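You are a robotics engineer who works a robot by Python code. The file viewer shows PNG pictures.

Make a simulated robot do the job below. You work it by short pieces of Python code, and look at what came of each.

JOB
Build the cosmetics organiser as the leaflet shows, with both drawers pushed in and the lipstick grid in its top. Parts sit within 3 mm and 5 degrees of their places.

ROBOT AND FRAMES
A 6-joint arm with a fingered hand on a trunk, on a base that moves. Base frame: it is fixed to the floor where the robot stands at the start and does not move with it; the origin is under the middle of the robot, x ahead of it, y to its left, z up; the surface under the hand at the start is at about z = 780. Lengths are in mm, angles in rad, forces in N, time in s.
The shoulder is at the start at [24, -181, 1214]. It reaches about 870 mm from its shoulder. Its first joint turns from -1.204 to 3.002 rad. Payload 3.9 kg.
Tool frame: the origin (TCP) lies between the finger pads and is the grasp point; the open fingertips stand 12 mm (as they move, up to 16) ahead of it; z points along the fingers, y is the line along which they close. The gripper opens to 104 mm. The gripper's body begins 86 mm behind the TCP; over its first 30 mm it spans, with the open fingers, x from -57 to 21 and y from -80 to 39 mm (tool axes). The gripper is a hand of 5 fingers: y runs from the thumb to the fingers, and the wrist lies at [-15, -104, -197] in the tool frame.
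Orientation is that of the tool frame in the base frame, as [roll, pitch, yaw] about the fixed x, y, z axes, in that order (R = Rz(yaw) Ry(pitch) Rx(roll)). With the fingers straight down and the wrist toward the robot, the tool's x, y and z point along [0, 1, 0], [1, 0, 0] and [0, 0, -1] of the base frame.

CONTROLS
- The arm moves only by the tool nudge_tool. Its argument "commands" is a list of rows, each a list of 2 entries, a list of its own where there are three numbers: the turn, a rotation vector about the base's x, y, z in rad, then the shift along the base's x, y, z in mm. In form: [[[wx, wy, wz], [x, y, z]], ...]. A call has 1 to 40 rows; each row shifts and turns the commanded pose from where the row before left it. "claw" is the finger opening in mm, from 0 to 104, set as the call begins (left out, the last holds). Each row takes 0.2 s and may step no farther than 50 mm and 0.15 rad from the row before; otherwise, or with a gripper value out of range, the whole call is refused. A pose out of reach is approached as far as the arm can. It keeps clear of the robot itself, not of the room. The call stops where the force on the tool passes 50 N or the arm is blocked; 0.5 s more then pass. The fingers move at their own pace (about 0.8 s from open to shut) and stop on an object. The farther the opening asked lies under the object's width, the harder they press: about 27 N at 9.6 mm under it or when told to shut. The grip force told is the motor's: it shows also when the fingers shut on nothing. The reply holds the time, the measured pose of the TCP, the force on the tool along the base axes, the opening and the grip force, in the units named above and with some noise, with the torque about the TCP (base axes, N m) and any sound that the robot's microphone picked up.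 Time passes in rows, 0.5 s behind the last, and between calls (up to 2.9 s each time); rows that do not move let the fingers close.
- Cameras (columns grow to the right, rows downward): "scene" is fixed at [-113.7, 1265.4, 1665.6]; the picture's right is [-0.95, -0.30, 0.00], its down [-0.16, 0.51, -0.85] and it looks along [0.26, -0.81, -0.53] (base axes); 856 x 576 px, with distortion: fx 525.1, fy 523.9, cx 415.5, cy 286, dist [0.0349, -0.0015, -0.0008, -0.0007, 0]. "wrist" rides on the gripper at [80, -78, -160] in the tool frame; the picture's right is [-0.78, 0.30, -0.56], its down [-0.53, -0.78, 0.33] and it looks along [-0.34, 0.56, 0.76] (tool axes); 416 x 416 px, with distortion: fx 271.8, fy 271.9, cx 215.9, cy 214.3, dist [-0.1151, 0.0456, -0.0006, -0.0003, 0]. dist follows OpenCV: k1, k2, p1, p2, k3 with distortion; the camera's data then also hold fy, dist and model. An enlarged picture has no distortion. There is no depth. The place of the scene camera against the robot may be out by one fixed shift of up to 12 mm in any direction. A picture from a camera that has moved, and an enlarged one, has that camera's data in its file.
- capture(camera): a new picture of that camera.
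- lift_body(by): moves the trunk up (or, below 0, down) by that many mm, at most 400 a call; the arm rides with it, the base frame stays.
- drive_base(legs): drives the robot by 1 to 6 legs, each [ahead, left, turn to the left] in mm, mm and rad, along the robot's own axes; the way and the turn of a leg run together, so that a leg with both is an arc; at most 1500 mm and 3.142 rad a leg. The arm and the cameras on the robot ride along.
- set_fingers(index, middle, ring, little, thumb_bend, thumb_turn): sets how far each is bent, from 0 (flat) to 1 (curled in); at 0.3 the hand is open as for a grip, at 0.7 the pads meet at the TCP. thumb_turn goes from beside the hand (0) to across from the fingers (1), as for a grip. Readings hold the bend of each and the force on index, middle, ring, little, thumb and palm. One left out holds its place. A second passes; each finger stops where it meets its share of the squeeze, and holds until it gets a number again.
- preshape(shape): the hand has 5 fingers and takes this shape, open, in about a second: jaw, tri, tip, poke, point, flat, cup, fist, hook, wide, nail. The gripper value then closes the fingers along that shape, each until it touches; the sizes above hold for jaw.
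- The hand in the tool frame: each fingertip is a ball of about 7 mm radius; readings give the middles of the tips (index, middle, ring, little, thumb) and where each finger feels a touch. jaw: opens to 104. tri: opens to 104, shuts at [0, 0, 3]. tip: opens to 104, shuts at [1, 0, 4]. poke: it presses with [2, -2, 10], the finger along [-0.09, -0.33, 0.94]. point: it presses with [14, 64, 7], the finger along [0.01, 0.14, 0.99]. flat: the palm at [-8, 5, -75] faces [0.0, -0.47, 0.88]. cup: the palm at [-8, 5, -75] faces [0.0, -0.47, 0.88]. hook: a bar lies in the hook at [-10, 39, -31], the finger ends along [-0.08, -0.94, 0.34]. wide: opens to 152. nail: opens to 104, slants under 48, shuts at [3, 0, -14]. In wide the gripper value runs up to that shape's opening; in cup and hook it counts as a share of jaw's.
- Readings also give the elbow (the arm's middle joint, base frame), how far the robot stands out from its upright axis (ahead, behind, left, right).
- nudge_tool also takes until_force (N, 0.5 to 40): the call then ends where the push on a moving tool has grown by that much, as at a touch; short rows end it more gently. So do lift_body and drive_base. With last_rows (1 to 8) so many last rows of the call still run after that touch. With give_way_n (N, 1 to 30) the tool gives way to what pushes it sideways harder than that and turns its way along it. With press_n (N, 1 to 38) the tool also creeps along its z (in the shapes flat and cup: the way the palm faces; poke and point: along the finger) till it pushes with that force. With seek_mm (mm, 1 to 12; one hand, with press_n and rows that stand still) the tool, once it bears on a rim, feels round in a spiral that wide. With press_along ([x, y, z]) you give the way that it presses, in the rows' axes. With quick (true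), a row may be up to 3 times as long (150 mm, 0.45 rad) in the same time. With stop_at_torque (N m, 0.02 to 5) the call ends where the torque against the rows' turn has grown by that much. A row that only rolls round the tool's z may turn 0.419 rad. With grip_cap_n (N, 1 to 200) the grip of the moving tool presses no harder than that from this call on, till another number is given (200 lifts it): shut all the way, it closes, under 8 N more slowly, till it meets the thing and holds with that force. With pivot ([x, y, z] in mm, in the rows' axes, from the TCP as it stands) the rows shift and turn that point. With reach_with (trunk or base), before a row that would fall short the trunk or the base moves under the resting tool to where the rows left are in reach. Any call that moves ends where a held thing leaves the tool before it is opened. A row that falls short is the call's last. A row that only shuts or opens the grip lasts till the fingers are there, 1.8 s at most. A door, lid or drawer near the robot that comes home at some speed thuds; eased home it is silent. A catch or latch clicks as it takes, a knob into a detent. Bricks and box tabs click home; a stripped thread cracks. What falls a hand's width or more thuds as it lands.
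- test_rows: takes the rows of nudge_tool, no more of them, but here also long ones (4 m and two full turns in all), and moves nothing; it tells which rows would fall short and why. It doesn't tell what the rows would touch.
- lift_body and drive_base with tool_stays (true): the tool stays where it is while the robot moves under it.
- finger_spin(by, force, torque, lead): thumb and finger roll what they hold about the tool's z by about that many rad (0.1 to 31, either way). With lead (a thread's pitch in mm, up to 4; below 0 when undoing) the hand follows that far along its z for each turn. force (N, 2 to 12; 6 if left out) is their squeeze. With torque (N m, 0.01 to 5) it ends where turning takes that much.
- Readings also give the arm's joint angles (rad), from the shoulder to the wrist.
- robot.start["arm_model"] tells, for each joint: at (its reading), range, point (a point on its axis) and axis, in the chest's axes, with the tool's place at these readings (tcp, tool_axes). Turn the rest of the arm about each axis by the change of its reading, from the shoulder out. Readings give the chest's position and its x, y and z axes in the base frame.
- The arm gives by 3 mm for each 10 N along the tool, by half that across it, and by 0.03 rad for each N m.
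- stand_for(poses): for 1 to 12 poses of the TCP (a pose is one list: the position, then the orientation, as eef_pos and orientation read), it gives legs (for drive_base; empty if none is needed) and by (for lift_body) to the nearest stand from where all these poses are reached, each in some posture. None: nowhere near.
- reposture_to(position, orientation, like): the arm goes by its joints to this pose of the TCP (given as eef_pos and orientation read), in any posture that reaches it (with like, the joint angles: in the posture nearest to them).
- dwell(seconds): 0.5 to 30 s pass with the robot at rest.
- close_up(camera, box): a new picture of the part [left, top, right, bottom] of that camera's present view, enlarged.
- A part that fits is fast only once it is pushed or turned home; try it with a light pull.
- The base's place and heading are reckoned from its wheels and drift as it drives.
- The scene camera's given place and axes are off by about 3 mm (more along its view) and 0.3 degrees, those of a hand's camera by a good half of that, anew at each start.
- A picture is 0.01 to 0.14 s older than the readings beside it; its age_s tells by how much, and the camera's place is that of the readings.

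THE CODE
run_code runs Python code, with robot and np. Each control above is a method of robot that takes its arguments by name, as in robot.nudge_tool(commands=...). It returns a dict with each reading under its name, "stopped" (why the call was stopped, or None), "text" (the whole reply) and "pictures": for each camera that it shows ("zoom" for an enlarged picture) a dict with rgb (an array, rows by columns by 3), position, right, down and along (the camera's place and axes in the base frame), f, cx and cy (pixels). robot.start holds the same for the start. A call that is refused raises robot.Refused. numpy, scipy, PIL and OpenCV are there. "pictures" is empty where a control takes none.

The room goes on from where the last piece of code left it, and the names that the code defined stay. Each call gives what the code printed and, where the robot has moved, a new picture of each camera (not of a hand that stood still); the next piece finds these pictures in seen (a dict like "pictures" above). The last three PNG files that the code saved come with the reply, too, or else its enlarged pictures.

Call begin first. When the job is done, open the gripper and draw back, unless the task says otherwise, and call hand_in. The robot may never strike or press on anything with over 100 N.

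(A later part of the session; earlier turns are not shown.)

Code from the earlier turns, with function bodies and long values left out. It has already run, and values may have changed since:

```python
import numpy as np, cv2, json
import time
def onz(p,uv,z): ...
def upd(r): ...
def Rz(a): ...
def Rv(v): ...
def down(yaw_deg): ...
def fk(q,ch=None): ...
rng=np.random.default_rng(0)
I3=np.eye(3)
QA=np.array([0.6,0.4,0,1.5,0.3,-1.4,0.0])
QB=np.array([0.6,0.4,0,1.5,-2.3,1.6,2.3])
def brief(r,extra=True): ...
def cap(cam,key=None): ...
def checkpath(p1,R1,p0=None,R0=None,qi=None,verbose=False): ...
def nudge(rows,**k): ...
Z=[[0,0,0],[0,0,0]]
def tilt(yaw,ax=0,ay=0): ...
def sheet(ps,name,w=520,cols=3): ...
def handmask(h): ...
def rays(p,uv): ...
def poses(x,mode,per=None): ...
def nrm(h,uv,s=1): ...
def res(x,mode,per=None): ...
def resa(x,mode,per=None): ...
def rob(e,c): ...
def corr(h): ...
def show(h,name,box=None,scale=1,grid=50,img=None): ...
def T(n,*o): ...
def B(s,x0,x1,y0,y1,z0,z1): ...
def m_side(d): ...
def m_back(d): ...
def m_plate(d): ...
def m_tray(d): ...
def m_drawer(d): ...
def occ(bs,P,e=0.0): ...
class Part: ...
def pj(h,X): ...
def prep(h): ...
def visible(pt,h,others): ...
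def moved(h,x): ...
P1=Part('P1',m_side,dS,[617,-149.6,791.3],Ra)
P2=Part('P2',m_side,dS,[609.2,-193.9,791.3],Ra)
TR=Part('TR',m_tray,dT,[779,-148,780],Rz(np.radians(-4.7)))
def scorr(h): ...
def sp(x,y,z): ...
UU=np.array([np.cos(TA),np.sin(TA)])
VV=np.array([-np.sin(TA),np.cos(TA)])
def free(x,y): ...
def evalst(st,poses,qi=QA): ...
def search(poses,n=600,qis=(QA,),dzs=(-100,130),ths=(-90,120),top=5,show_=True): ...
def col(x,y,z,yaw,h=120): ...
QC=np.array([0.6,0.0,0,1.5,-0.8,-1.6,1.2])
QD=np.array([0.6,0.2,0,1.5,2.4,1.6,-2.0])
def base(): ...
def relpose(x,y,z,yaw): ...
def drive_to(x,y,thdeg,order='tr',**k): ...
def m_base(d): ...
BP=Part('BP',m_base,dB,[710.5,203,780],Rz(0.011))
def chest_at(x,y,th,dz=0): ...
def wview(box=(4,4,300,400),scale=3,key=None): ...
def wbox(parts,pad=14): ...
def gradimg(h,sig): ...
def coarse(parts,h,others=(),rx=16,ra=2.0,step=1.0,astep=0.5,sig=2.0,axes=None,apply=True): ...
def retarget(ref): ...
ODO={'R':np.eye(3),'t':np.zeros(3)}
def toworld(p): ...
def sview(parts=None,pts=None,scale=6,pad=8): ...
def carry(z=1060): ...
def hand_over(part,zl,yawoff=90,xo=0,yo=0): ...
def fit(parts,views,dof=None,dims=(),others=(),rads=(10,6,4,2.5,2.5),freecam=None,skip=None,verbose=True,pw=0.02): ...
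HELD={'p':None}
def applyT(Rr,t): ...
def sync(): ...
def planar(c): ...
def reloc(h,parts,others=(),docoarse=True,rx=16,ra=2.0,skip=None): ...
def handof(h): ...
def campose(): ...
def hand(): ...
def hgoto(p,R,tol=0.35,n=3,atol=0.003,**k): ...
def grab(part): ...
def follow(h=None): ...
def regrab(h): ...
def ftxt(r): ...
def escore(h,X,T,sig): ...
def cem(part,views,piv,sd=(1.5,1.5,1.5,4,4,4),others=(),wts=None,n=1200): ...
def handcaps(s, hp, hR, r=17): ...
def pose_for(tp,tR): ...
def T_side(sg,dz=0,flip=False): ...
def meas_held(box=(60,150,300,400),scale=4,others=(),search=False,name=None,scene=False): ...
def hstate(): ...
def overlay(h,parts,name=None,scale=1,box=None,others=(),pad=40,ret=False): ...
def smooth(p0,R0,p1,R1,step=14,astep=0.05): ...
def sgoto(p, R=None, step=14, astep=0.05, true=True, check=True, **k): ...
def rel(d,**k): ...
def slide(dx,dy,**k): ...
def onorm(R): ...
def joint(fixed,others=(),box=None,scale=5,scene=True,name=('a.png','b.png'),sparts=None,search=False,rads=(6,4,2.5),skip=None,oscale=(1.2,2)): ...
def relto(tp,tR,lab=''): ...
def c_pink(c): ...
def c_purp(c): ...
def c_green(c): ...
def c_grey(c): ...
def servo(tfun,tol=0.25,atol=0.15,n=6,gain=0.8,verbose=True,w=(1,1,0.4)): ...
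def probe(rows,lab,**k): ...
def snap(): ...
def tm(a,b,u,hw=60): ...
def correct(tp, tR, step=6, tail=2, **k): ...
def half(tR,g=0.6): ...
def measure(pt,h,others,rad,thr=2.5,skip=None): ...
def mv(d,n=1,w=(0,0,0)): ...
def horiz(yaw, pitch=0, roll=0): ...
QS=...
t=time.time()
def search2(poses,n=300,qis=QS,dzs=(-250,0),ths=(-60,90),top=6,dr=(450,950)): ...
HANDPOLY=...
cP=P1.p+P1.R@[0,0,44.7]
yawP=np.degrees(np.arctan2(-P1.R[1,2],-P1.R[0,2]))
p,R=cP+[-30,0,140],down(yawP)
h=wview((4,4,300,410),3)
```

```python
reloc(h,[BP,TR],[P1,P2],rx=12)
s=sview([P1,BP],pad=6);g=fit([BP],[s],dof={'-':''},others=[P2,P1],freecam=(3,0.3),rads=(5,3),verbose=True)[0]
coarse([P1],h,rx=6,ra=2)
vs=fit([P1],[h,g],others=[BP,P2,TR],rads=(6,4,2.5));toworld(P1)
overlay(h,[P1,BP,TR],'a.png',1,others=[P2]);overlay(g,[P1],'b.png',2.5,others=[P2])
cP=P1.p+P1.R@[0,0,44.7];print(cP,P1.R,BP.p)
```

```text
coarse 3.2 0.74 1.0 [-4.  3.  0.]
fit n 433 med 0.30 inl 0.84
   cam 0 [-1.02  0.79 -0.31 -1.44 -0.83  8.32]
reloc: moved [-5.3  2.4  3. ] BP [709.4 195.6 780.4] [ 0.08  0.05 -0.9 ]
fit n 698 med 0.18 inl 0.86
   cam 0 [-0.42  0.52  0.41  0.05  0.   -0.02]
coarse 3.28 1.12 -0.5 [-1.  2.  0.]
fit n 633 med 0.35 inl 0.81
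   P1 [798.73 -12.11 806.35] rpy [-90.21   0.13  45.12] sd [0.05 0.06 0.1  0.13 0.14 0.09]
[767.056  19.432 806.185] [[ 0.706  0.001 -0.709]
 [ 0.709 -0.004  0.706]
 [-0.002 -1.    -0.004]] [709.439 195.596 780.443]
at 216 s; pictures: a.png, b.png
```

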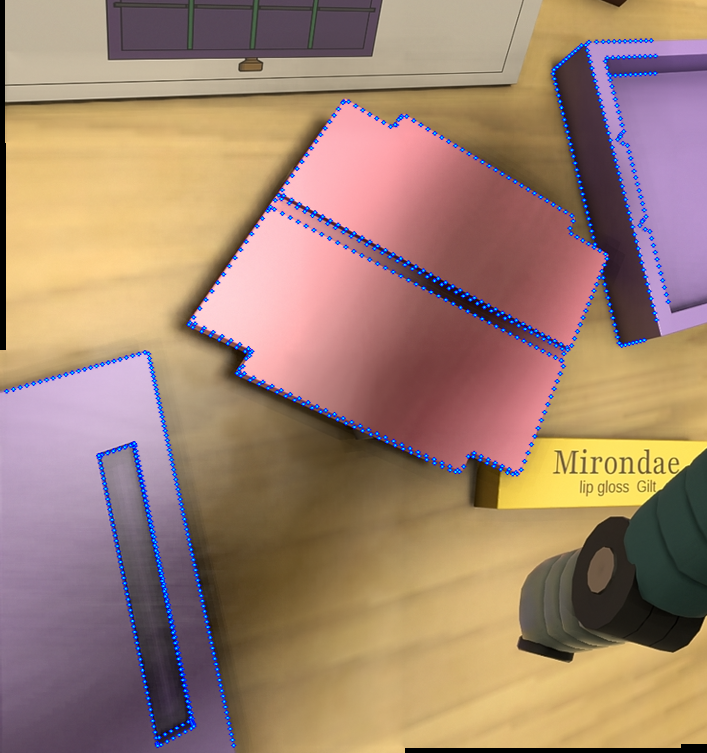

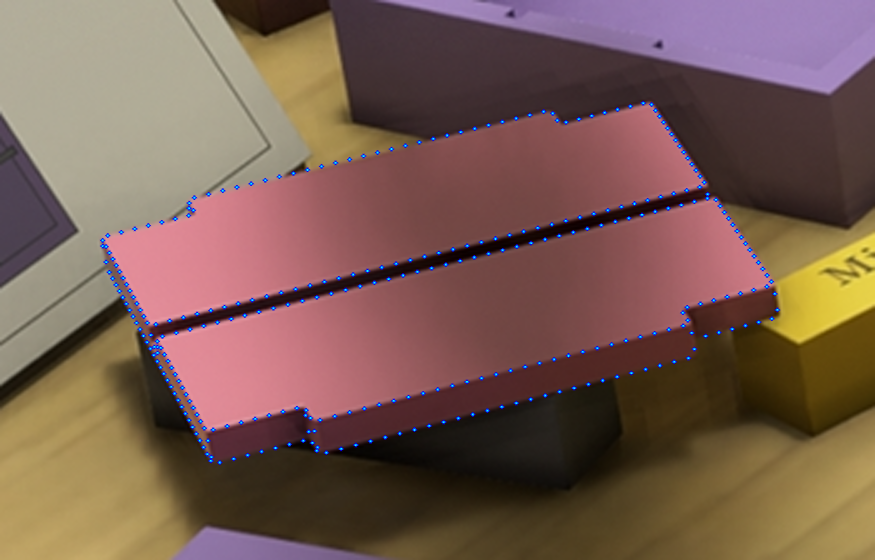

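```python
yawP=np.degrees(np.arctan2(-P1.R[1,2],-P1.R[0,2]));R=down(yawP);pg=cP+R@[9,0,-1.3]
nudge([Z]*2,claw=120)
sgoto(pg+[0,0,40],R);r=sgoto(pg,R,step=6,until_force=3);upd(robot.dwell(seconds=0.5));brief(r);ftxt(r)
h=wview((4,100,330,415),4);hp,hR=handof(h);s=sview([P1],pad=15);handcaps(s,hp,hR,r=0.1)
g=fit([P1],[h],dof={'-':''},freecam=(3,3,3,1.5,1.5,3),rads=(10,6,4,2.5))[0];hp,hR=handof(g);print('panel centre in tool',hR.T@(cP-hp))
overlay(g,[P1],'a.png',0.9);show(s,'b.png',None,2,0)
```

```text
t 221.5 pos [772.   25.7 807.4] ori [-179.8   -0.2   45.1] F [0.6, -0.8, 0.0] M [0.01, -0.02, 0.0] gap 119.2 gf 0.1 stop None
   q [0.489, 0.213, 0.0, 0.906, -0.36, -1.004, 1.03] base [153.1, 352.2, 0.174] ff [0.0, 0.0, 0.0, 0.1, 0.1, 0.0] chest [128.9, 343.8, 1327.4]
   tips [[6.0, 66.1, -1.8], [-11.2, 66.8, -0.5], [-27.1, 67.3, -4.2], [-44.8, 63.8, -24.8], [-0.1, -67.3, -4.2]] ff [0.0, 0.0, 0.0, 0.1, 0.1, 0.0] bend [0.26, 0.26, 0.24, 0.21, 0.05, 0.98] []
Traceback (most recent call last):
  File "code60", line 5, in <module>
    h=wview((4,100,330,415),4);hp,hR=handof(h);s=sview([P1],pad=15);handcaps(s,hp,hR,r=0.1)
                                                                    ~~~~~~~~^^^^^^^^^^^^^^^
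  File "code35", line 26, in handcaps
    cv2.line(m,tuple(np.int32(u[0])),tuple(np.int32(u[1])),0,int(2*r*k*0.8))
    ~~~~~~~~^^^^^^^^^^^^^^^^^^^^^^^^^^^^^^^^^^^^^^^^^^^^^^^^^^^^^^^^^^^^^^^^
cv2.error: OpenCV(4.12.0) /io/opencv/modules/imgproc/src/drawing.cpp:1823: error: (-215:Assertion failed) 0 < thickness && thickness <= MAX_THICKNESS in function 'line'
at 222 s; pictures: scene, wrist, 814_zoom.png, 815_zoom.png, 816_zoom.png
```

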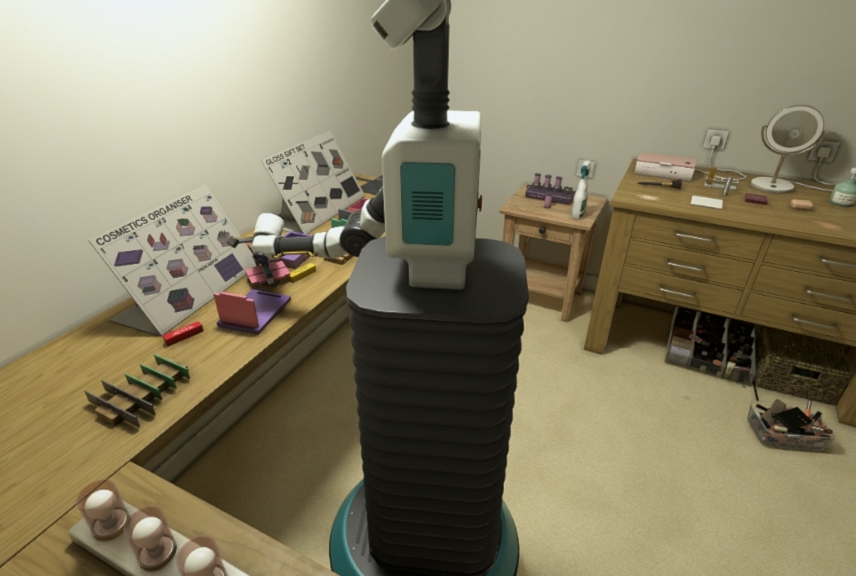

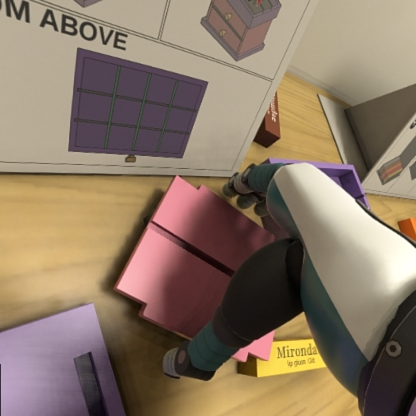

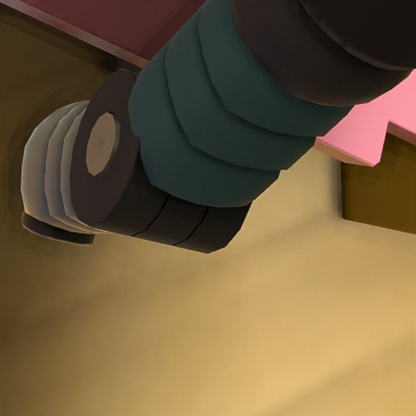

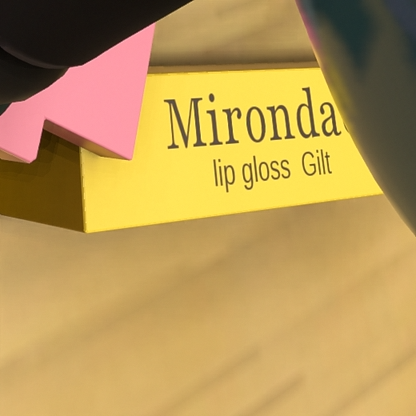

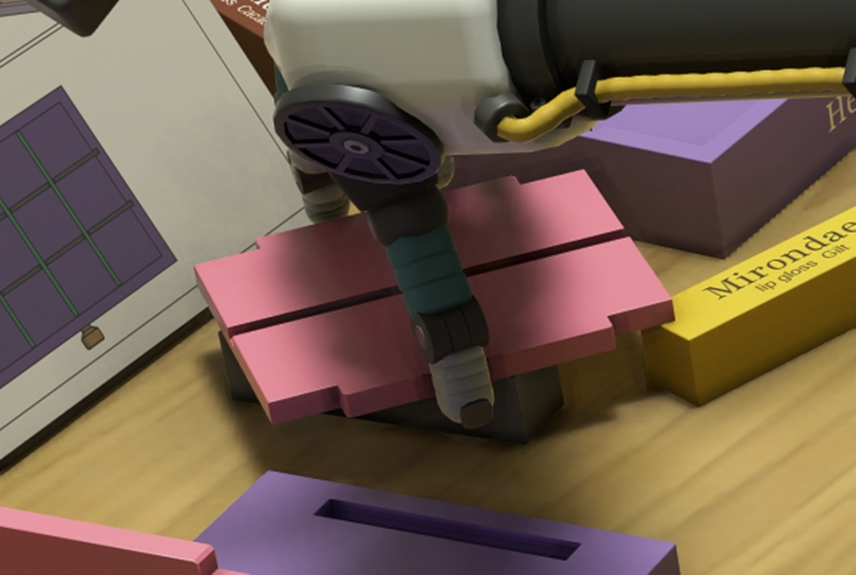

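```python
g=fit([P1],[h],dof={'-':''},freecam=(3,3,3,1.5,1.5,3),rads=(10,6,4,2.5))[0];hp,hR=handof(g);print('panel centre in tool',hR.T@(cP-hp))
overlay(g,[P1],'a.png',0.9)
```

```text
fit n 185 med 0.31 inl 0.90
   cam 0 [-0.72  0.03 -0.92 -0.23  0.29 -0.25]
panel centre in tool [-8.201  0.074 -0.334]
at 222 s; pictures: a.png
```

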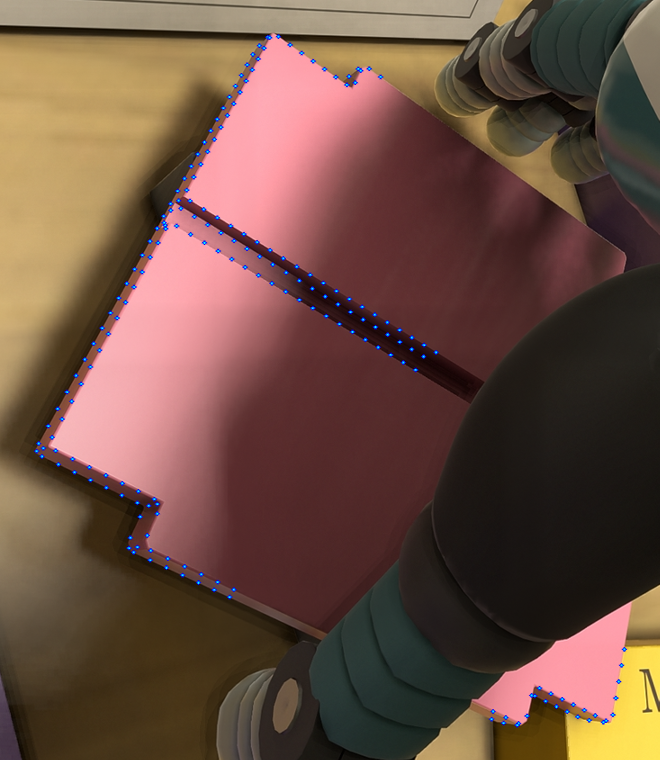

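```python
nudge(mv([0,0,1.3])+[Z])
r=nudge([Z]*6,claw=92,grip_cap_n=9);brief(r,False);ftxt(r)
grab(P1);meas_held((80,140,300,400),4,name='a.png');print(HELD['t']+HELD['R']@[0,0,44.7],HELD['R'])
```

```text
t 224.6 pos [772.   25.9 809.7] ori [-179.8   -0.2   45.1] F [0.5, -0.4, 2.2] M [0.0, 0.03, -0.01] gap 94.7 gf 8.4 stop None
   tips [[5.0, 56.3, 3.0], [-10.6, 55.4, 3.3], [-26.8, 55.3, 0.0], [-42.4, 48.0, -15.8], [0.0, -61.2, 0.6]] ff [4.7, 2.1, 0.8, 0.0, 7.6, 0.0] bend [0.31, 0.33, 0.33, 0.38, 0.34, 0.97] ['touch: [[6.6, 48.9, -1.3], [-10.8, 49.0, 3.4], [-27.8, 49.2, 0.4], -, [0.5, -54.6, -0.9]]']
inl 0.88 in hand [-8.43 42.76 -1.34] change [ 0.51 -1.19 -3.29] [-1.13  0.73 -0.11]
[-8.472 -1.928 -0.298] [[ 1.     0.009 -0.001]
 [-0.001  0.023 -1.   ]
 [-0.009  1.     0.023]]
at 225 s; pictures: scene, wrist, a.png
```

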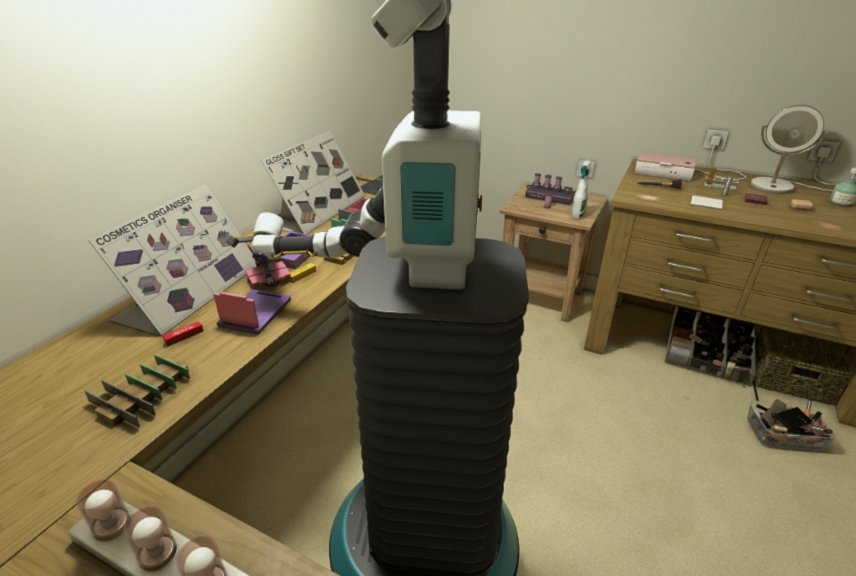

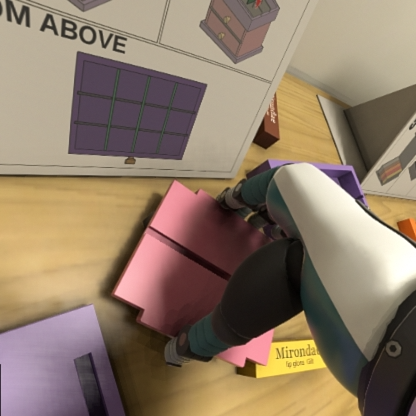

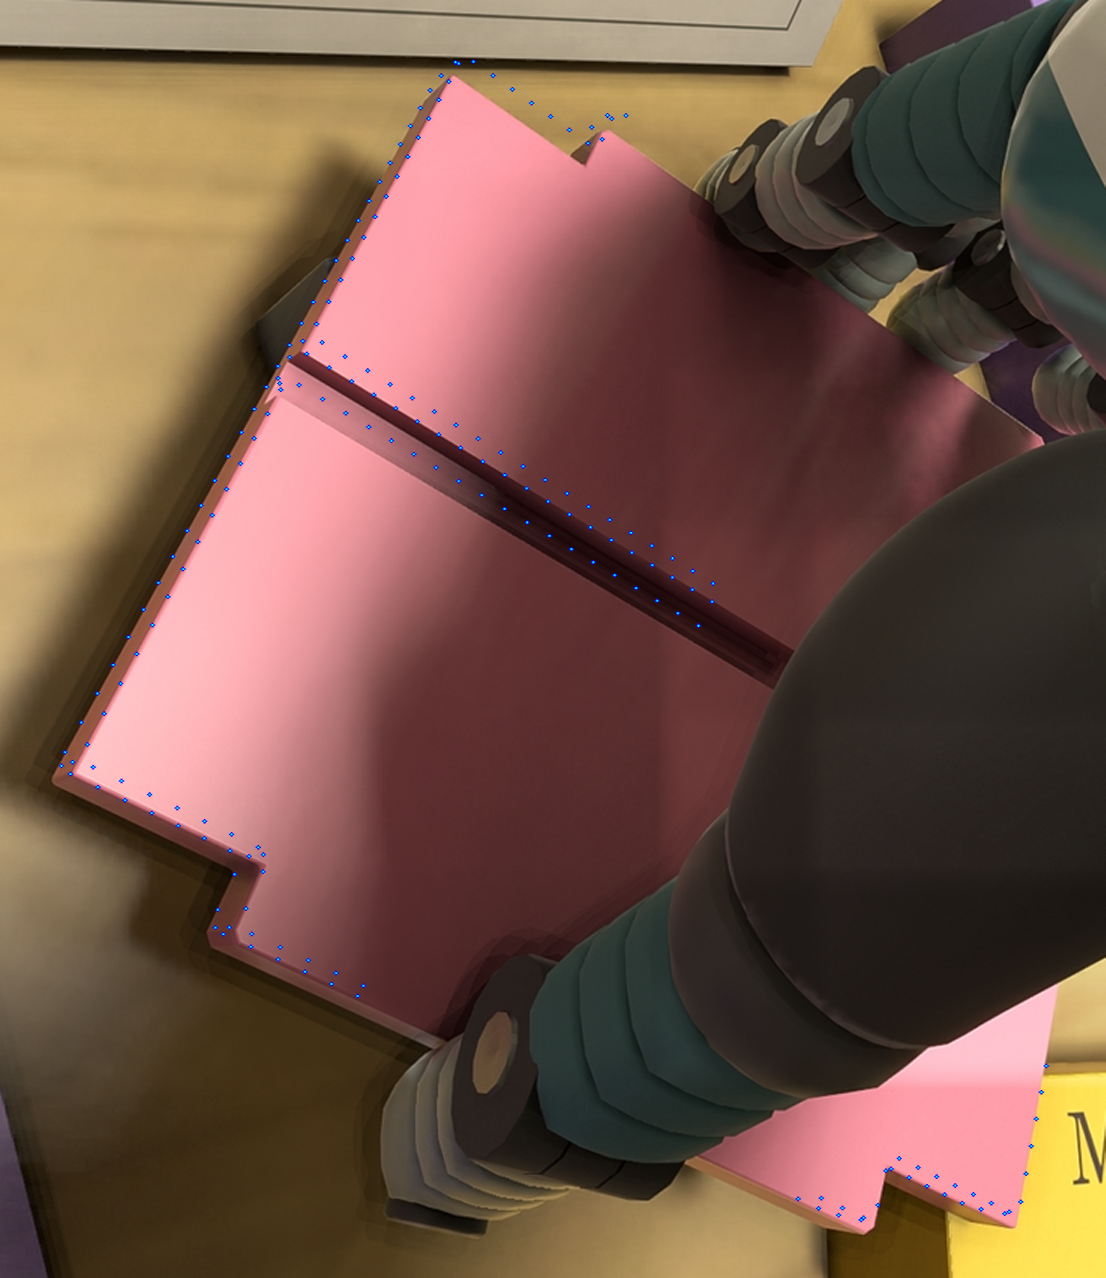

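```python
WB=(80,140,300,400)
meas_held(WB,4,search=True);print(HELD['t']+HELD['R']@[0,0,44.7])
r=nudge(mv([0,0,6],4)+[Z]);brief(r,False);ftxt(r)
meas_held(WB,4,search=True);print(HELD['t']+HELD['R']@[0,0,44.7],HELD['R'])
r=upd(robot.dwell(seconds=6));brief(r,False);ftxt(r)
meas_held(WB,4,name='a.png');print(HELD['t']+HELD['R']@[0,0,44.7],HELD['R'])
show(sview([P1],pad=12),'b.png',None,2,0)
```

```text
cem 3.07 [-1.   0.1 -2.3 -0.5  0.8 -0. ]
inl 0.84 in hand [-8.89 41.47  1.14] change [-0.46 -1.28  2.48] [ 1.12 -0.5   0.13]
[-8.84  -3.225  1.308]
t 226.9 pos [772.7  26.1 814.7] ori [-179.8   -0.2   45.1] F [-0.4, -0.2, -1.0] M [0.01, -0.01, 0.0] gap 95.8 gf 7.2 stop None
   tips [[6.2, 57.5, 3.2], [-10.6, 55.4, 3.3], [-28.4, 55.2, 0.1], [-42.7, 50.0, -15.4], [0.2, -59.7, 1.1]] ff [2.0, 3.1, 1.7, 0.0, 6.7, 0.0] bend [0.32, 0.33, 0.33, 0.38, 0.35, 0.97] ['touch: [[6.1, 50.0, -0.6], [-10.6, 49.5, 4.2], [-27.3, 49.7, -0.1], -, [-0.2, -54.3, -0.2]]']
cem 3.05 [ 0.8 -1.  -0.5 -0.3 -1.3 -0.3]
inl 0.85 in hand [-9.19 42.45  1.33] change [-0.3   0.97  0.19] [-0.47  1.13  0.25]
[-8.933 -2.247  1.864] [[ 1.     0.02   0.006]
 [ 0.005  0.012 -1.   ]
 [-0.02   1.     0.012]]
t 232.9 pos [772.8  25.9 814.6] ori [-179.8   -0.2   45.1] F [-0.6, 0.2, -1.0] M [0.0, -0.02, 0.01] gap 95.4 gf 9.5 stop None
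   tips [[6.2, 57.5, 3.2], [-10.6, 55.4, 3.3], [-26.7, 54.9, 0.6], [-42.6, 50.6, -15.8], [0.2, -59.7, 1.1]] ff [2.5, 3.4, 2.1, 0.1, 7.8, 0.0] bend [0.31, 0.33, 0.33, 0.38, 0.34, 0.97] ['touch: [[5.8, 49.7, 0.5], [-11.3, 50.4, 3.9], [-27.1, 48.7, 0.8], -, [0.1, -53.6, 0.5]]']
inl 0.80 in hand [-9.47 42.13  2.47] change [-0.28 -0.32  1.13] [ 0.27 -2.63  0.08]
[-9.168 -2.57   2.802] [[ 1.    -0.026  0.007]
 [ 0.007  0.007 -1.   ]
 [ 0.026  1.     0.008]]
at 233 s; pictures: scene, wrist, a.png, b.png
```

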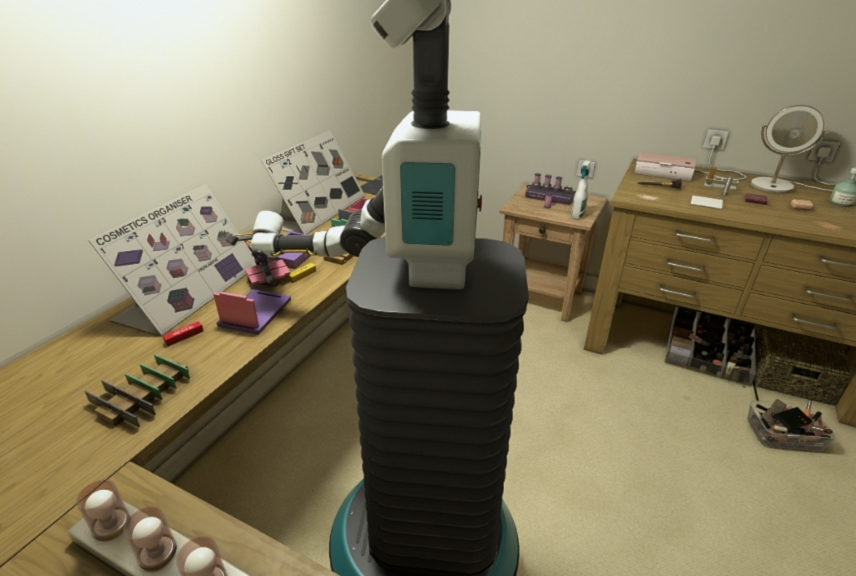

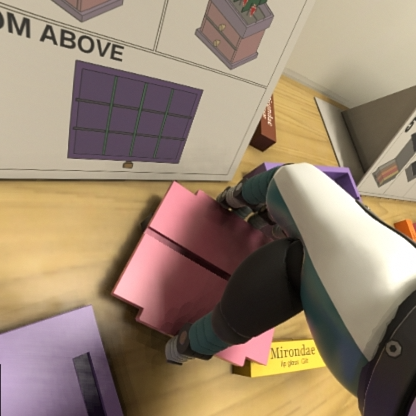

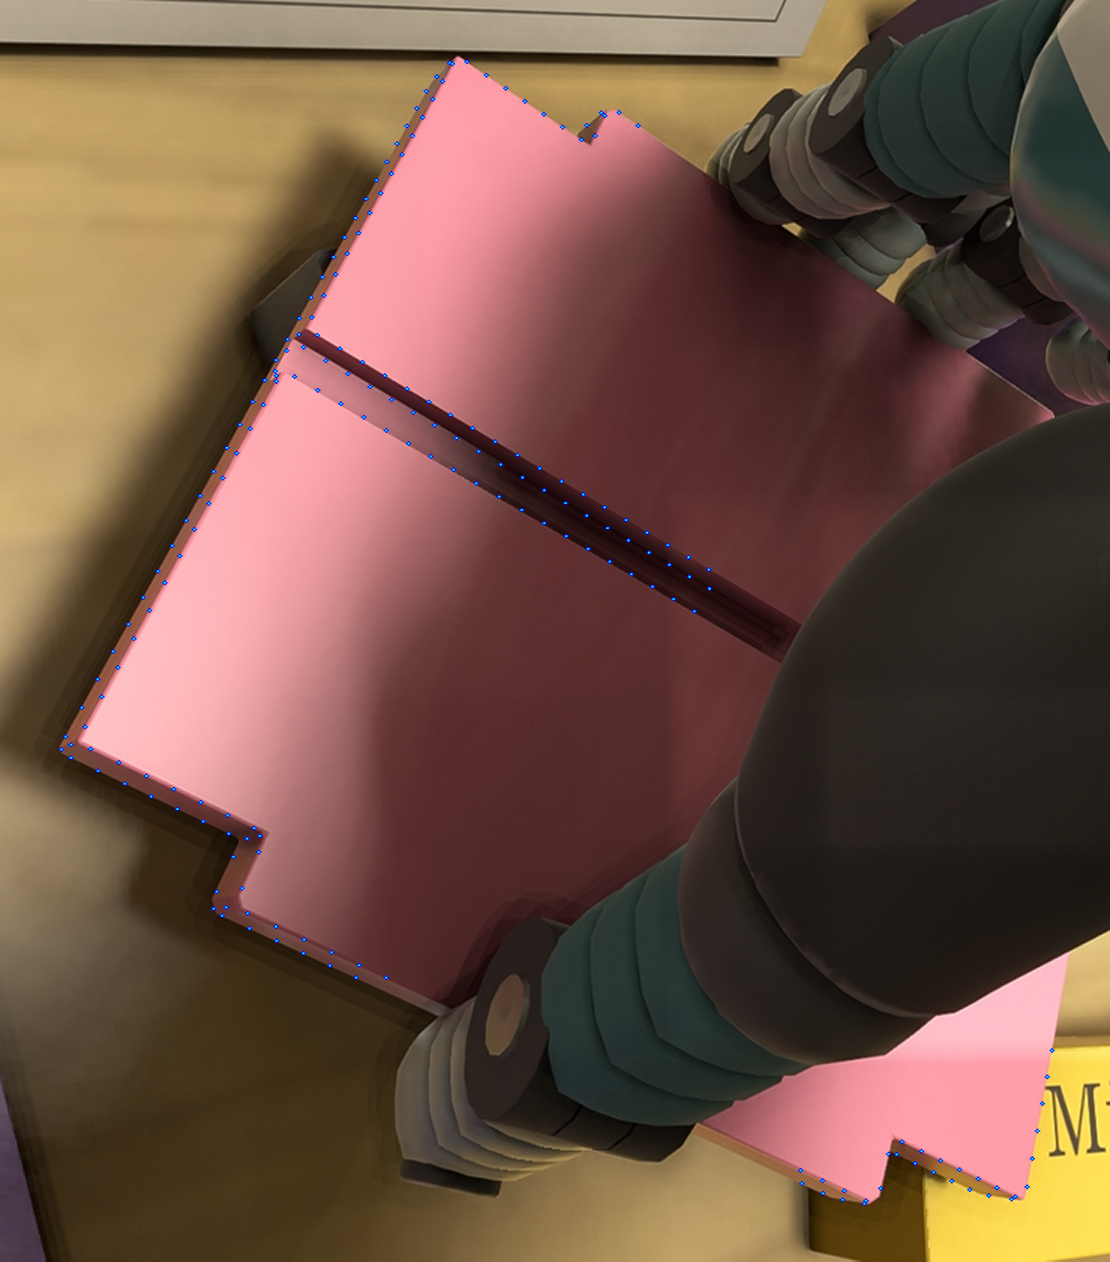

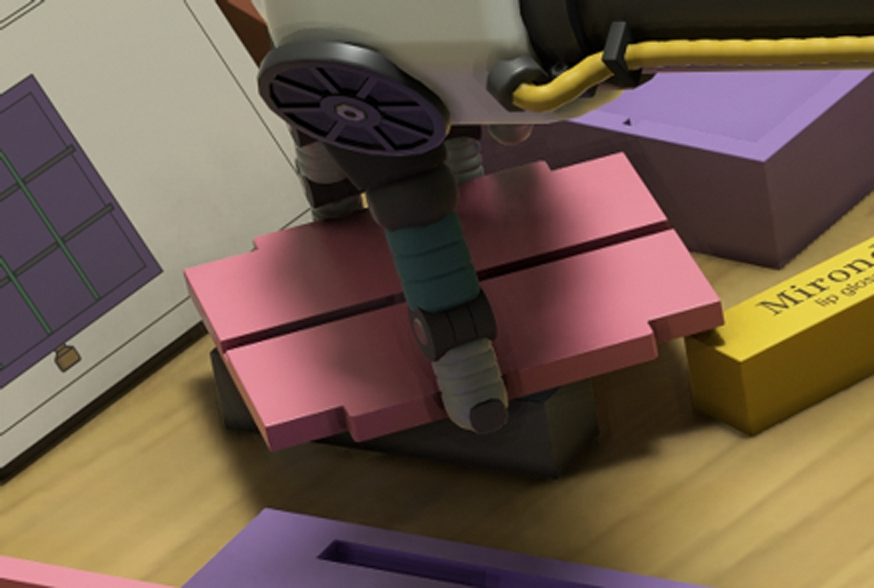

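```python
r=nudge(mv([0,0,-5.5],4),until_force=3);nudge([Z]*3,claw=116)
hp,hR=hand();nudge(mv(hR@[-4,-1.5,0]+[0,0,-3.2],3)+[Z])
h=wview(WB,4);cem(P1,[h],P1.p+P1.R@[0,0,44.7],sd=(2,2,2,1,1,1));fit([P1],[h],rads=(5,3,2.5));hp,hR=handof(h);cP=P1.p+P1.R@[0,0,44.7];print('centre in tool',hR.T@(cP-hp),cP)
# table edge in the present frame
E0=ODO['R']@np.array([529.6,-48.6,780])+ODO['t'];Ed=ODO['R']@np.array([*VV,0]);Un=ODO['R']@np.array([*UU,0]);print(E0,Un)
for uv in((420,948),(700,720),(1000,476),(1300,232)): print(UU@sp(*uv,780)[:2])
cT=E0+Ed*55+Un*17;cT[2]=784.4;yT=np.degrees(np.arctan2(Un[1],Un[0]));print(cT,yT)
print(checkpath(cT+[0,0,40],down(yT),verbose=True)[0])
```

```text
cem 3.17 [-1.6 -0.6 -3.1  0.6 -0.9 -0.3]
fit n 184 med 0.26 inl 0.82
   P1 [795.9  -10.1  808.72] rpy [-90.08  -0.14  44.62] sd [0.04 0.06 0.12 0.26 0.12 0.06]
centre in tool [-5.76  -0.686 -0.727] [764.501  21.717 808.655]
[526.33  -55.853 780.234] [ 0.981 -0.192 -0.001]
529.0098029542348
526.7297184210224
523.5689421790642
519.5545982027525
[553.58   -5.144 784.4  ] -11.075996068767266
path margin 0.62 err 0.0 dq 0.13 sig 79 [-0.455  0.662  0.     1.89   0.156 -0.855  0.769]
True
at 237 s; pictures: scene, wrist, 887_zoom.png, 888_zoom.png, 889_zoom.png
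```

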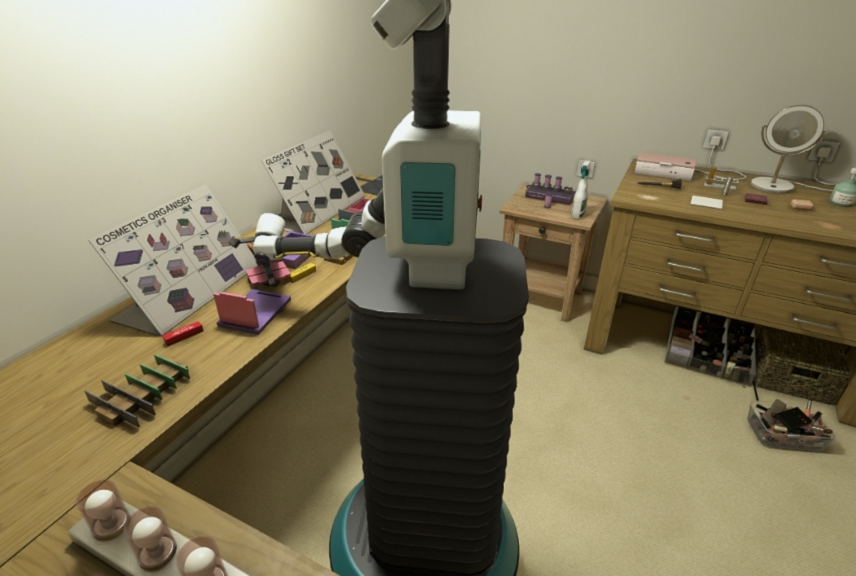

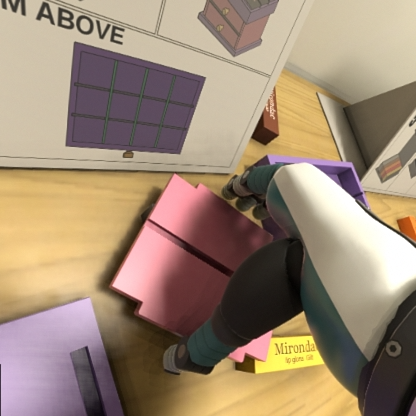

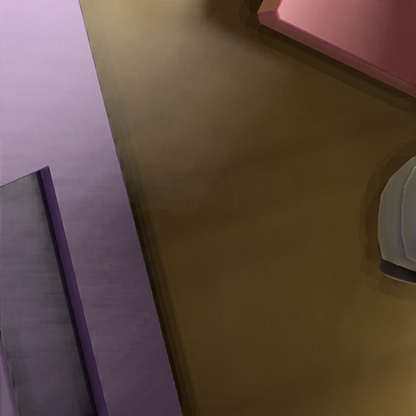

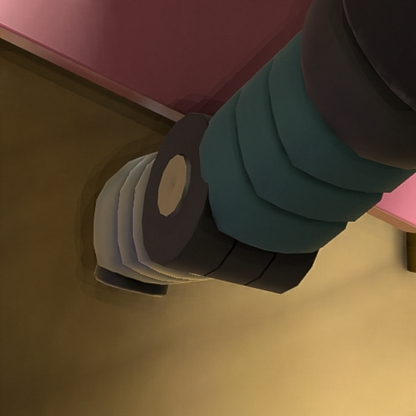

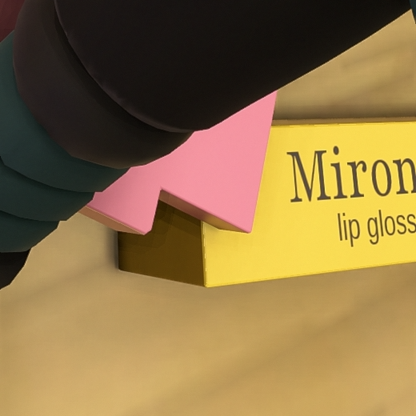

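```python
nudge(mv([0,0,-1])+[Z])
r=nudge([Z]*5,claw=92,grip_cap_n=9);brief(r,False);ftxt(r)
grab(P1)
r=nudge(smooth(np.zeros(3),I3,[0,0,22],I3,6));brief(r,False);ftxt(r)
if r['finger forces'][4]>4 and not r['stopped']:
    R=down(yT);r=sgoto(cT+Un*16+R@[5,2,0]+[0,0,44],R,step=16,astep=0.06);brief(r,False);ftxt(r)
    r=rel([0,0,-28],step=7);brief(r,False);ftxt(r)
meas_held(WB,4,search=True);print(HELD['t']+HELD['R']@[0,0,44.7],HELD['R'])
h=wview((4,100,330,415),3);show(h,'a.png',None,1,50)
```

```text
t 238.7 pos [768.   24.7 807.1] ori [-179.9   -0.2   45.1] F [0.7, -0.5, 1.1] M [-0.04, -0.04, 0.05] gap 103.4 gf 8.8 stop None
   tips [[4.9, 56.4, 3.0], [-10.4, 54.8, 4.0], [-27.3, 54.7, -0.2], [-42.5, 50.7, -16.0], [0.2, -60.8, 0.9]] ff [6.4, 1.8, 1.5, 0.1, 8.7, 0.0] bend [0.3, 0.33, 0.34, 0.37, 0.38, 0.97] ['touch: [[5.5, 49.8, -3.2], [-10.7, 49.0, 3.4], [-27.4, 49.6, -0.3], -, [-0.8, -53.5, -4.8]]']
t 240.3 pos [767.8  24.  827.6] ori [-179.8   -0.2   45.1] F [-0.4, -0.1, -1.4] M [0.02, 0.0, 0.01] gap 95.2 gf 9.1 stop None
   tips [[6.0, 58.5, 3.3], [-11.3, 55.5, 3.7], [-27.0, 55.1, -0.1], [-42.5, 50.7, -16.0], [-0.4, -60.3, 0.7]] ff [3.9, 2.6, 1.9, 0.1, 8.3, 0.0] bend [0.3, 0.33, 0.33, 0.37, 0.35, 0.97] ['touch: [[5.8, 51.6, -0.1], [-9.9, 50.4, 3.2], [-26.8, 50.0, 0.3], -, [-0.2, -52.9, -4.1]]']
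t 244.3 pos [572.3  -4.  830. ] ori [179.7  -0.2  78.7] F [0.1, -0.4, -1.7] M [-0.03, -0.01, 0.02] gap 96.2 gf 9.5 stop None
   tips [[5.5, 58.8, 2.1], [-11.0, 57.6, 4.2], [-27.1, 56.8, 0.6], [-42.5, 50.7, -16.0], [0.6, -58.4, 1.8]] ff [4.8, 4.3, 2.4, 0.0, 11.6, 0.1] bend [0.29, 0.32, 0.32, 0.37, 0.37, 0.97] ['touch: [[6.7, 53.2, -1.6], [-10.7, 51.2, 4.2], [-26.7, 51.8, -0.2], -, [0.6, -51.4, -3.3]]']
t 245.8 pos [572.6  -4.6 802.6] ori [179.7  -0.2  78.7] F [0.5, 0.5, -1.1] M [0.06, 0.0, -0.01] gap 96.2 gf 9.1 stop None
   tips [[6.5, 59.0, 3.3], [-10.4, 55.5, 3.8], [-27.5, 56.6, 1.2], [-42.5, 50.7, -16.0], [-0.2, -59.0, 1.1]] ff [3.3, 3.7, 1.6, 0.1, 8.6, 0.1] bend [0.3, 0.32, 0.32, 0.37, 0.36, 0.97] ['touch: [[5.5, 52.5, -0.9], [-10.5, 50.6, 3.6], [-27.0, 50.7, -0.3], -, [-0.4, -52.0, -3.4]]']
cem 2.88 [-0.4 -0.2 -3.3 -1.   1.1 -0.2]
inl 0.79 in hand [-6.12 43.88  1.41] change [-0.46 -0.26  4.38] [ 1.24 -1.02  0.2 ]
[-5.49  -0.802  0.453] [[ 1.    -0.018  0.014]
 [ 0.014 -0.022 -1.   ]
 [ 0.018  1.    -0.021]]
at 246 s; pictures: scene, wrist, a.png
```

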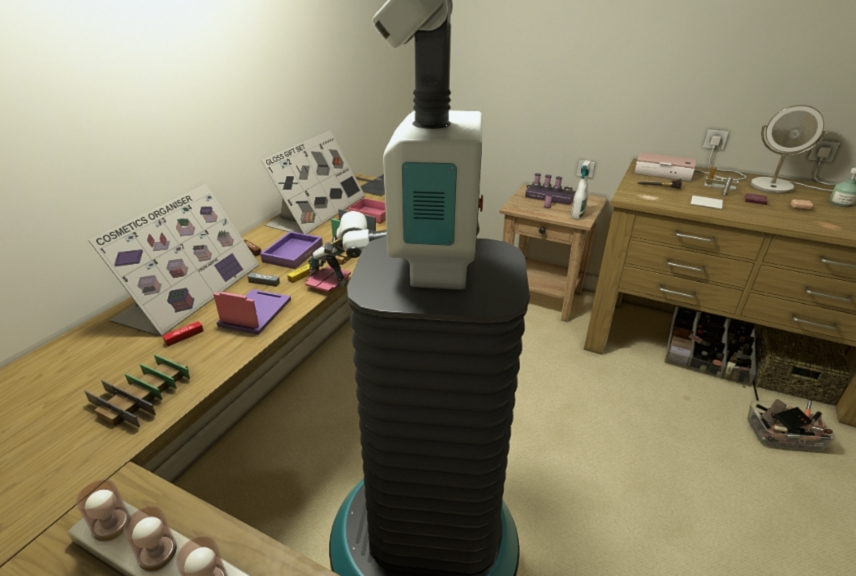

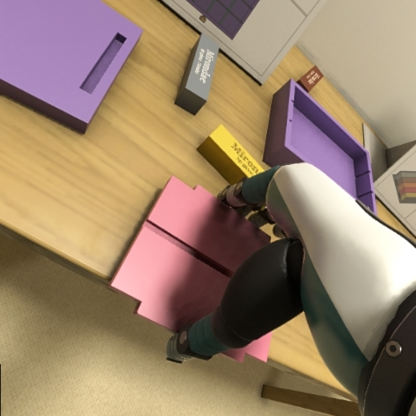

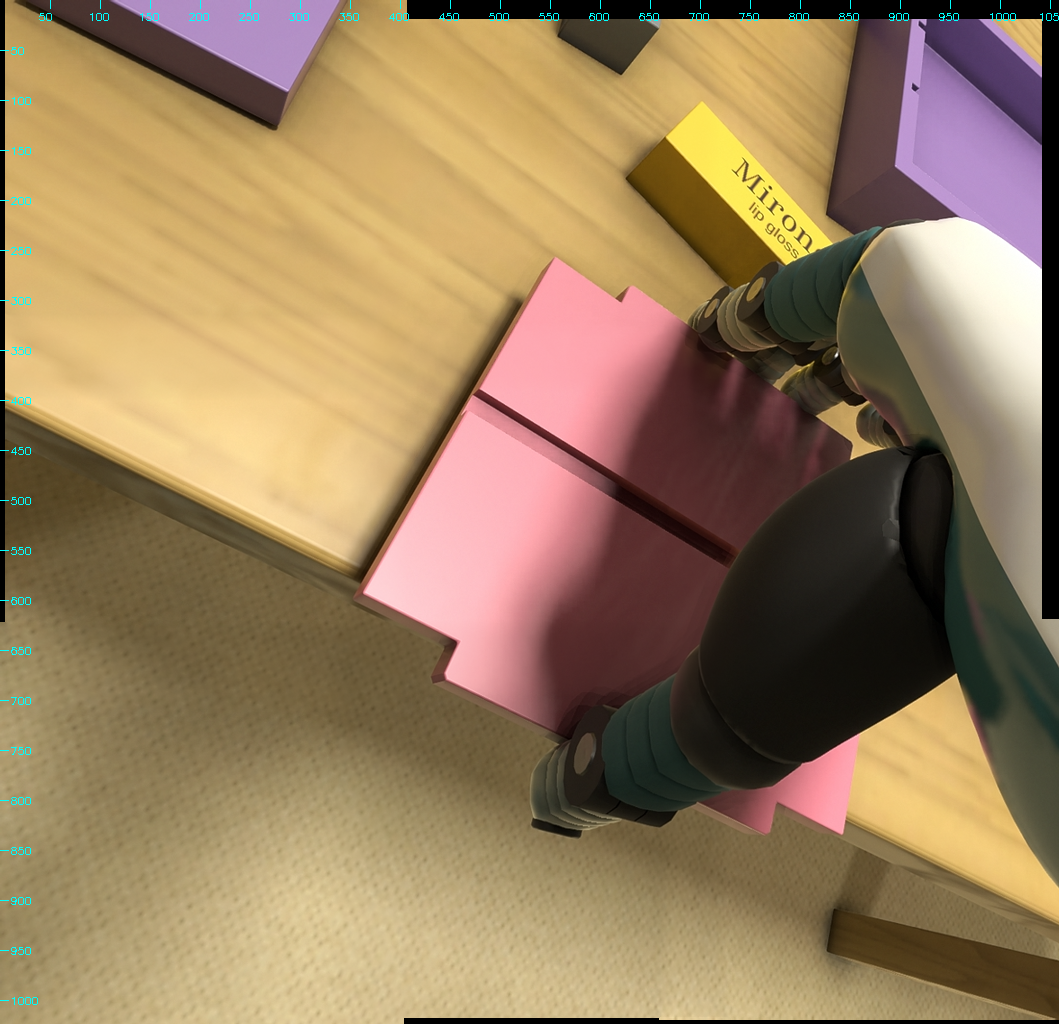

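```python
Es=np.array([onz(h,uv,779.5) for uv in((10,403),(360,573),(850,804))]);print(Es,(Es-E0)@Un)
du=np.mean((Es-E0)@Un);E0=E0+Un*du
follow(h);cP=P1.p+P1.R@[0,0,44.7];print('centre inside',(cP-E0)@Un,cP)
d=16-(cP-E0)@Un
r=nudge(smooth(np.zeros(3),I3,Un*d+[0,0,-6],Rv(-Ed*np.radians(3.5)),6)+[Z])
r=nudge(mv([0,0,-14],14),until_force=2.5);brief(r,False);ftxt(r)
meas_held(WB,4);cP=P1.p+P1.R@[0,0,44.7];print('centre inside',(cP-E0)@Un,cP,P1.R[:,2])
```

```text
[[561.099 125.117 779.5  ]
 [548.401  57.045 779.5  ]
 [523.645 -84.554 779.5  ]] [-0.645 -0.028  2.879]
centre inside 34.17411543710079 [571.365  -7.628 800.483]
t 250.2 pos [555.6   0.2 788.1] ori [176.4  -0.1  78.7] F [0.3, 0.3, -1.0] M [-0.01, -0.01, -0.02] gap 102.9 gf 8.5 stop stopped in row 11: the force on the tool changed by as much as was asked; the commanded pose now lies on the row's line, as far along as the tool got
   tips [[4.4, 58.7, 4.1], [-10.4, 55.5, 3.8], [-27.8, 56.5, 1.6], [-42.5, 50.7, -16.0], [0.9, -59.9, 1.1]] ff [2.7, 4.1, 1.6, 0.0, 7.7, 0.1] bend [0.3, 0.32, 0.32, 0.37, 0.33, 0.97] ['touch: [[6.4, 50.9, -1.3], [-11.2, 52.8, 4.8], [-27.2, 50.8, 1.4], -, [-0.2, -52.8, -1.6]]']
inl 0.70 in hand [-6.54 43.54  1.5 ] change [-0.42 -0.34  0.1 ] [-0.58  0.09  0.03]
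centre inside 16.602765356929506 [554.029  -4.646 786.624] [-0.976  0.211 -0.055]
at 250 s; pictures: scene, wrist, 931_zoom.png, 932_zoom.png, 933_zoom.png
```

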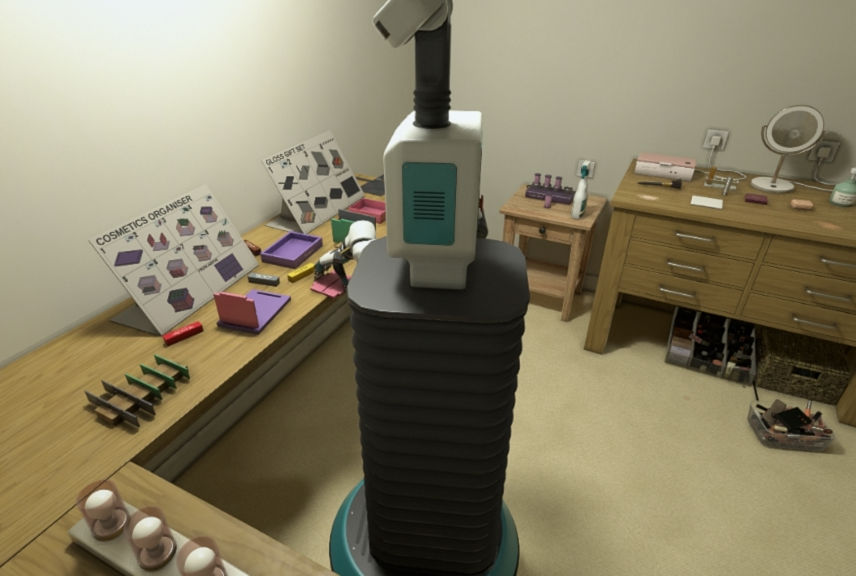

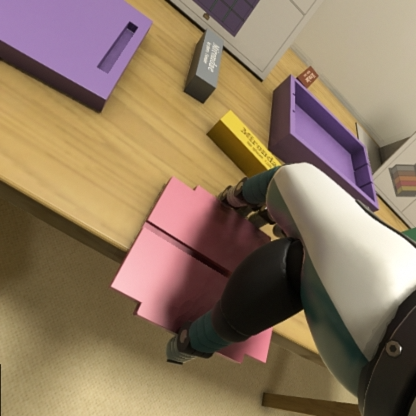

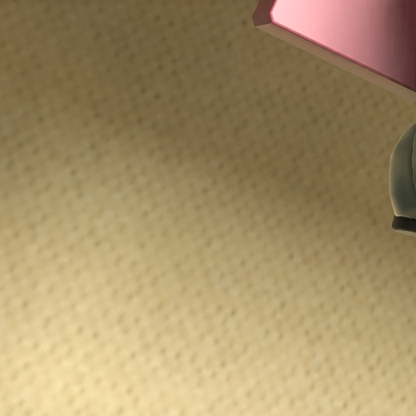

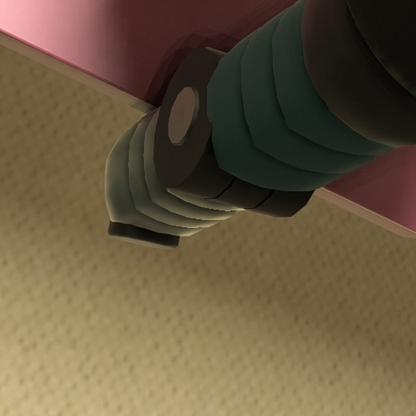

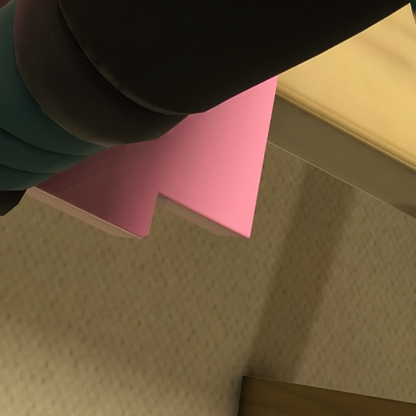

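```python
r=nudge([Z]*4,claw=108,grip_cap_n=9);ftxt(r)
r=nudge([Z]*3,claw=120);ftxt(r);HELD['p']=None
r=rel([0,0,70],step=8);upd(robot.dwell(seconds=0.5));brief(r,False)
h=wview((4,20,330,415),3);reloc(h,[BP],[P2],rx=5,ra=1)
zc=P1.R[:,2]*[1,1,0];zc/=np.linalg.norm(zc);P1.R=np.c_[np.cross([0,0,-1.],zc),[0,0,-1.],zc];P1.p=np.array([*cP[:2],BP.p[2]+4])-zc*44.7
coarse([P1],h,rx=8,ra=4);fit([P1],[h],dof={'P1':'xyzc'},rads=(6,4,2.5));toworld(P1);cP=P1.p+P1.R@[0,0,44.7];print('inside',(cP-E0)@Un,cP)
overlay(h,[P1,BP],'a.png',1)
```

```text
tips [[5.6, 59.9, 1.8], [-11.6, 62.0, 3.3], [-28.1, 61.4, -1.0], [-43.5, 59.1, -20.2], [-0.3, -61.7, -0.8]] ff [0.0, 0.0, 0.1, 0.1, 0.1, 0.1] bend [0.3, 0.29, 0.29, 0.28, 0.36, 0.98] []
   tips [[6.1, 65.4, -1.7], [-10.9, 66.8, -1.2], [-27.4, 67.4, -4.3], [-42.8, 64.6, -24.2], [0.3, -68.1, -3.0]] ff [0.0, 0.0, 0.0, 0.1, 0.1, 0.0] bend [0.27, 0.26, 0.25, 0.2, 0.08, 0.97] []
t 255.3 pos [554.7  -0.1 858.4] ori [176.5  -0.1  78.7] F [-0.4, 0.2, 0.4] M [0.01, 0.03, 0.01] gap 119.9 gf 0.0 stop None
coarse 3.59 1.32 0.5 [1. 1. 0.]
fit n 468 med 0.22 inl 0.94
   cam 0 [ 0.32 -1.74 -0.35  0.09  0.77  8.99]
reloc: moved [1.2 0.7 0.1] BP [710.6 196.3 780.5] [-0.   -0.05 -0.92]
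coarse 3.19 0.76 0.0 [-1.  0.  0.]
fit n 204 med 0.37 inl 0.95
   P1 [596.99 -13.78 784.2 ] rpy [-90.     0.    77.64] sd [0.09 0.07 0.22 0.1 ]
inside 15.835150858838317 [553.328  -4.214 784.197]
at 256 s; pictures: scene, wrist, a.png
```

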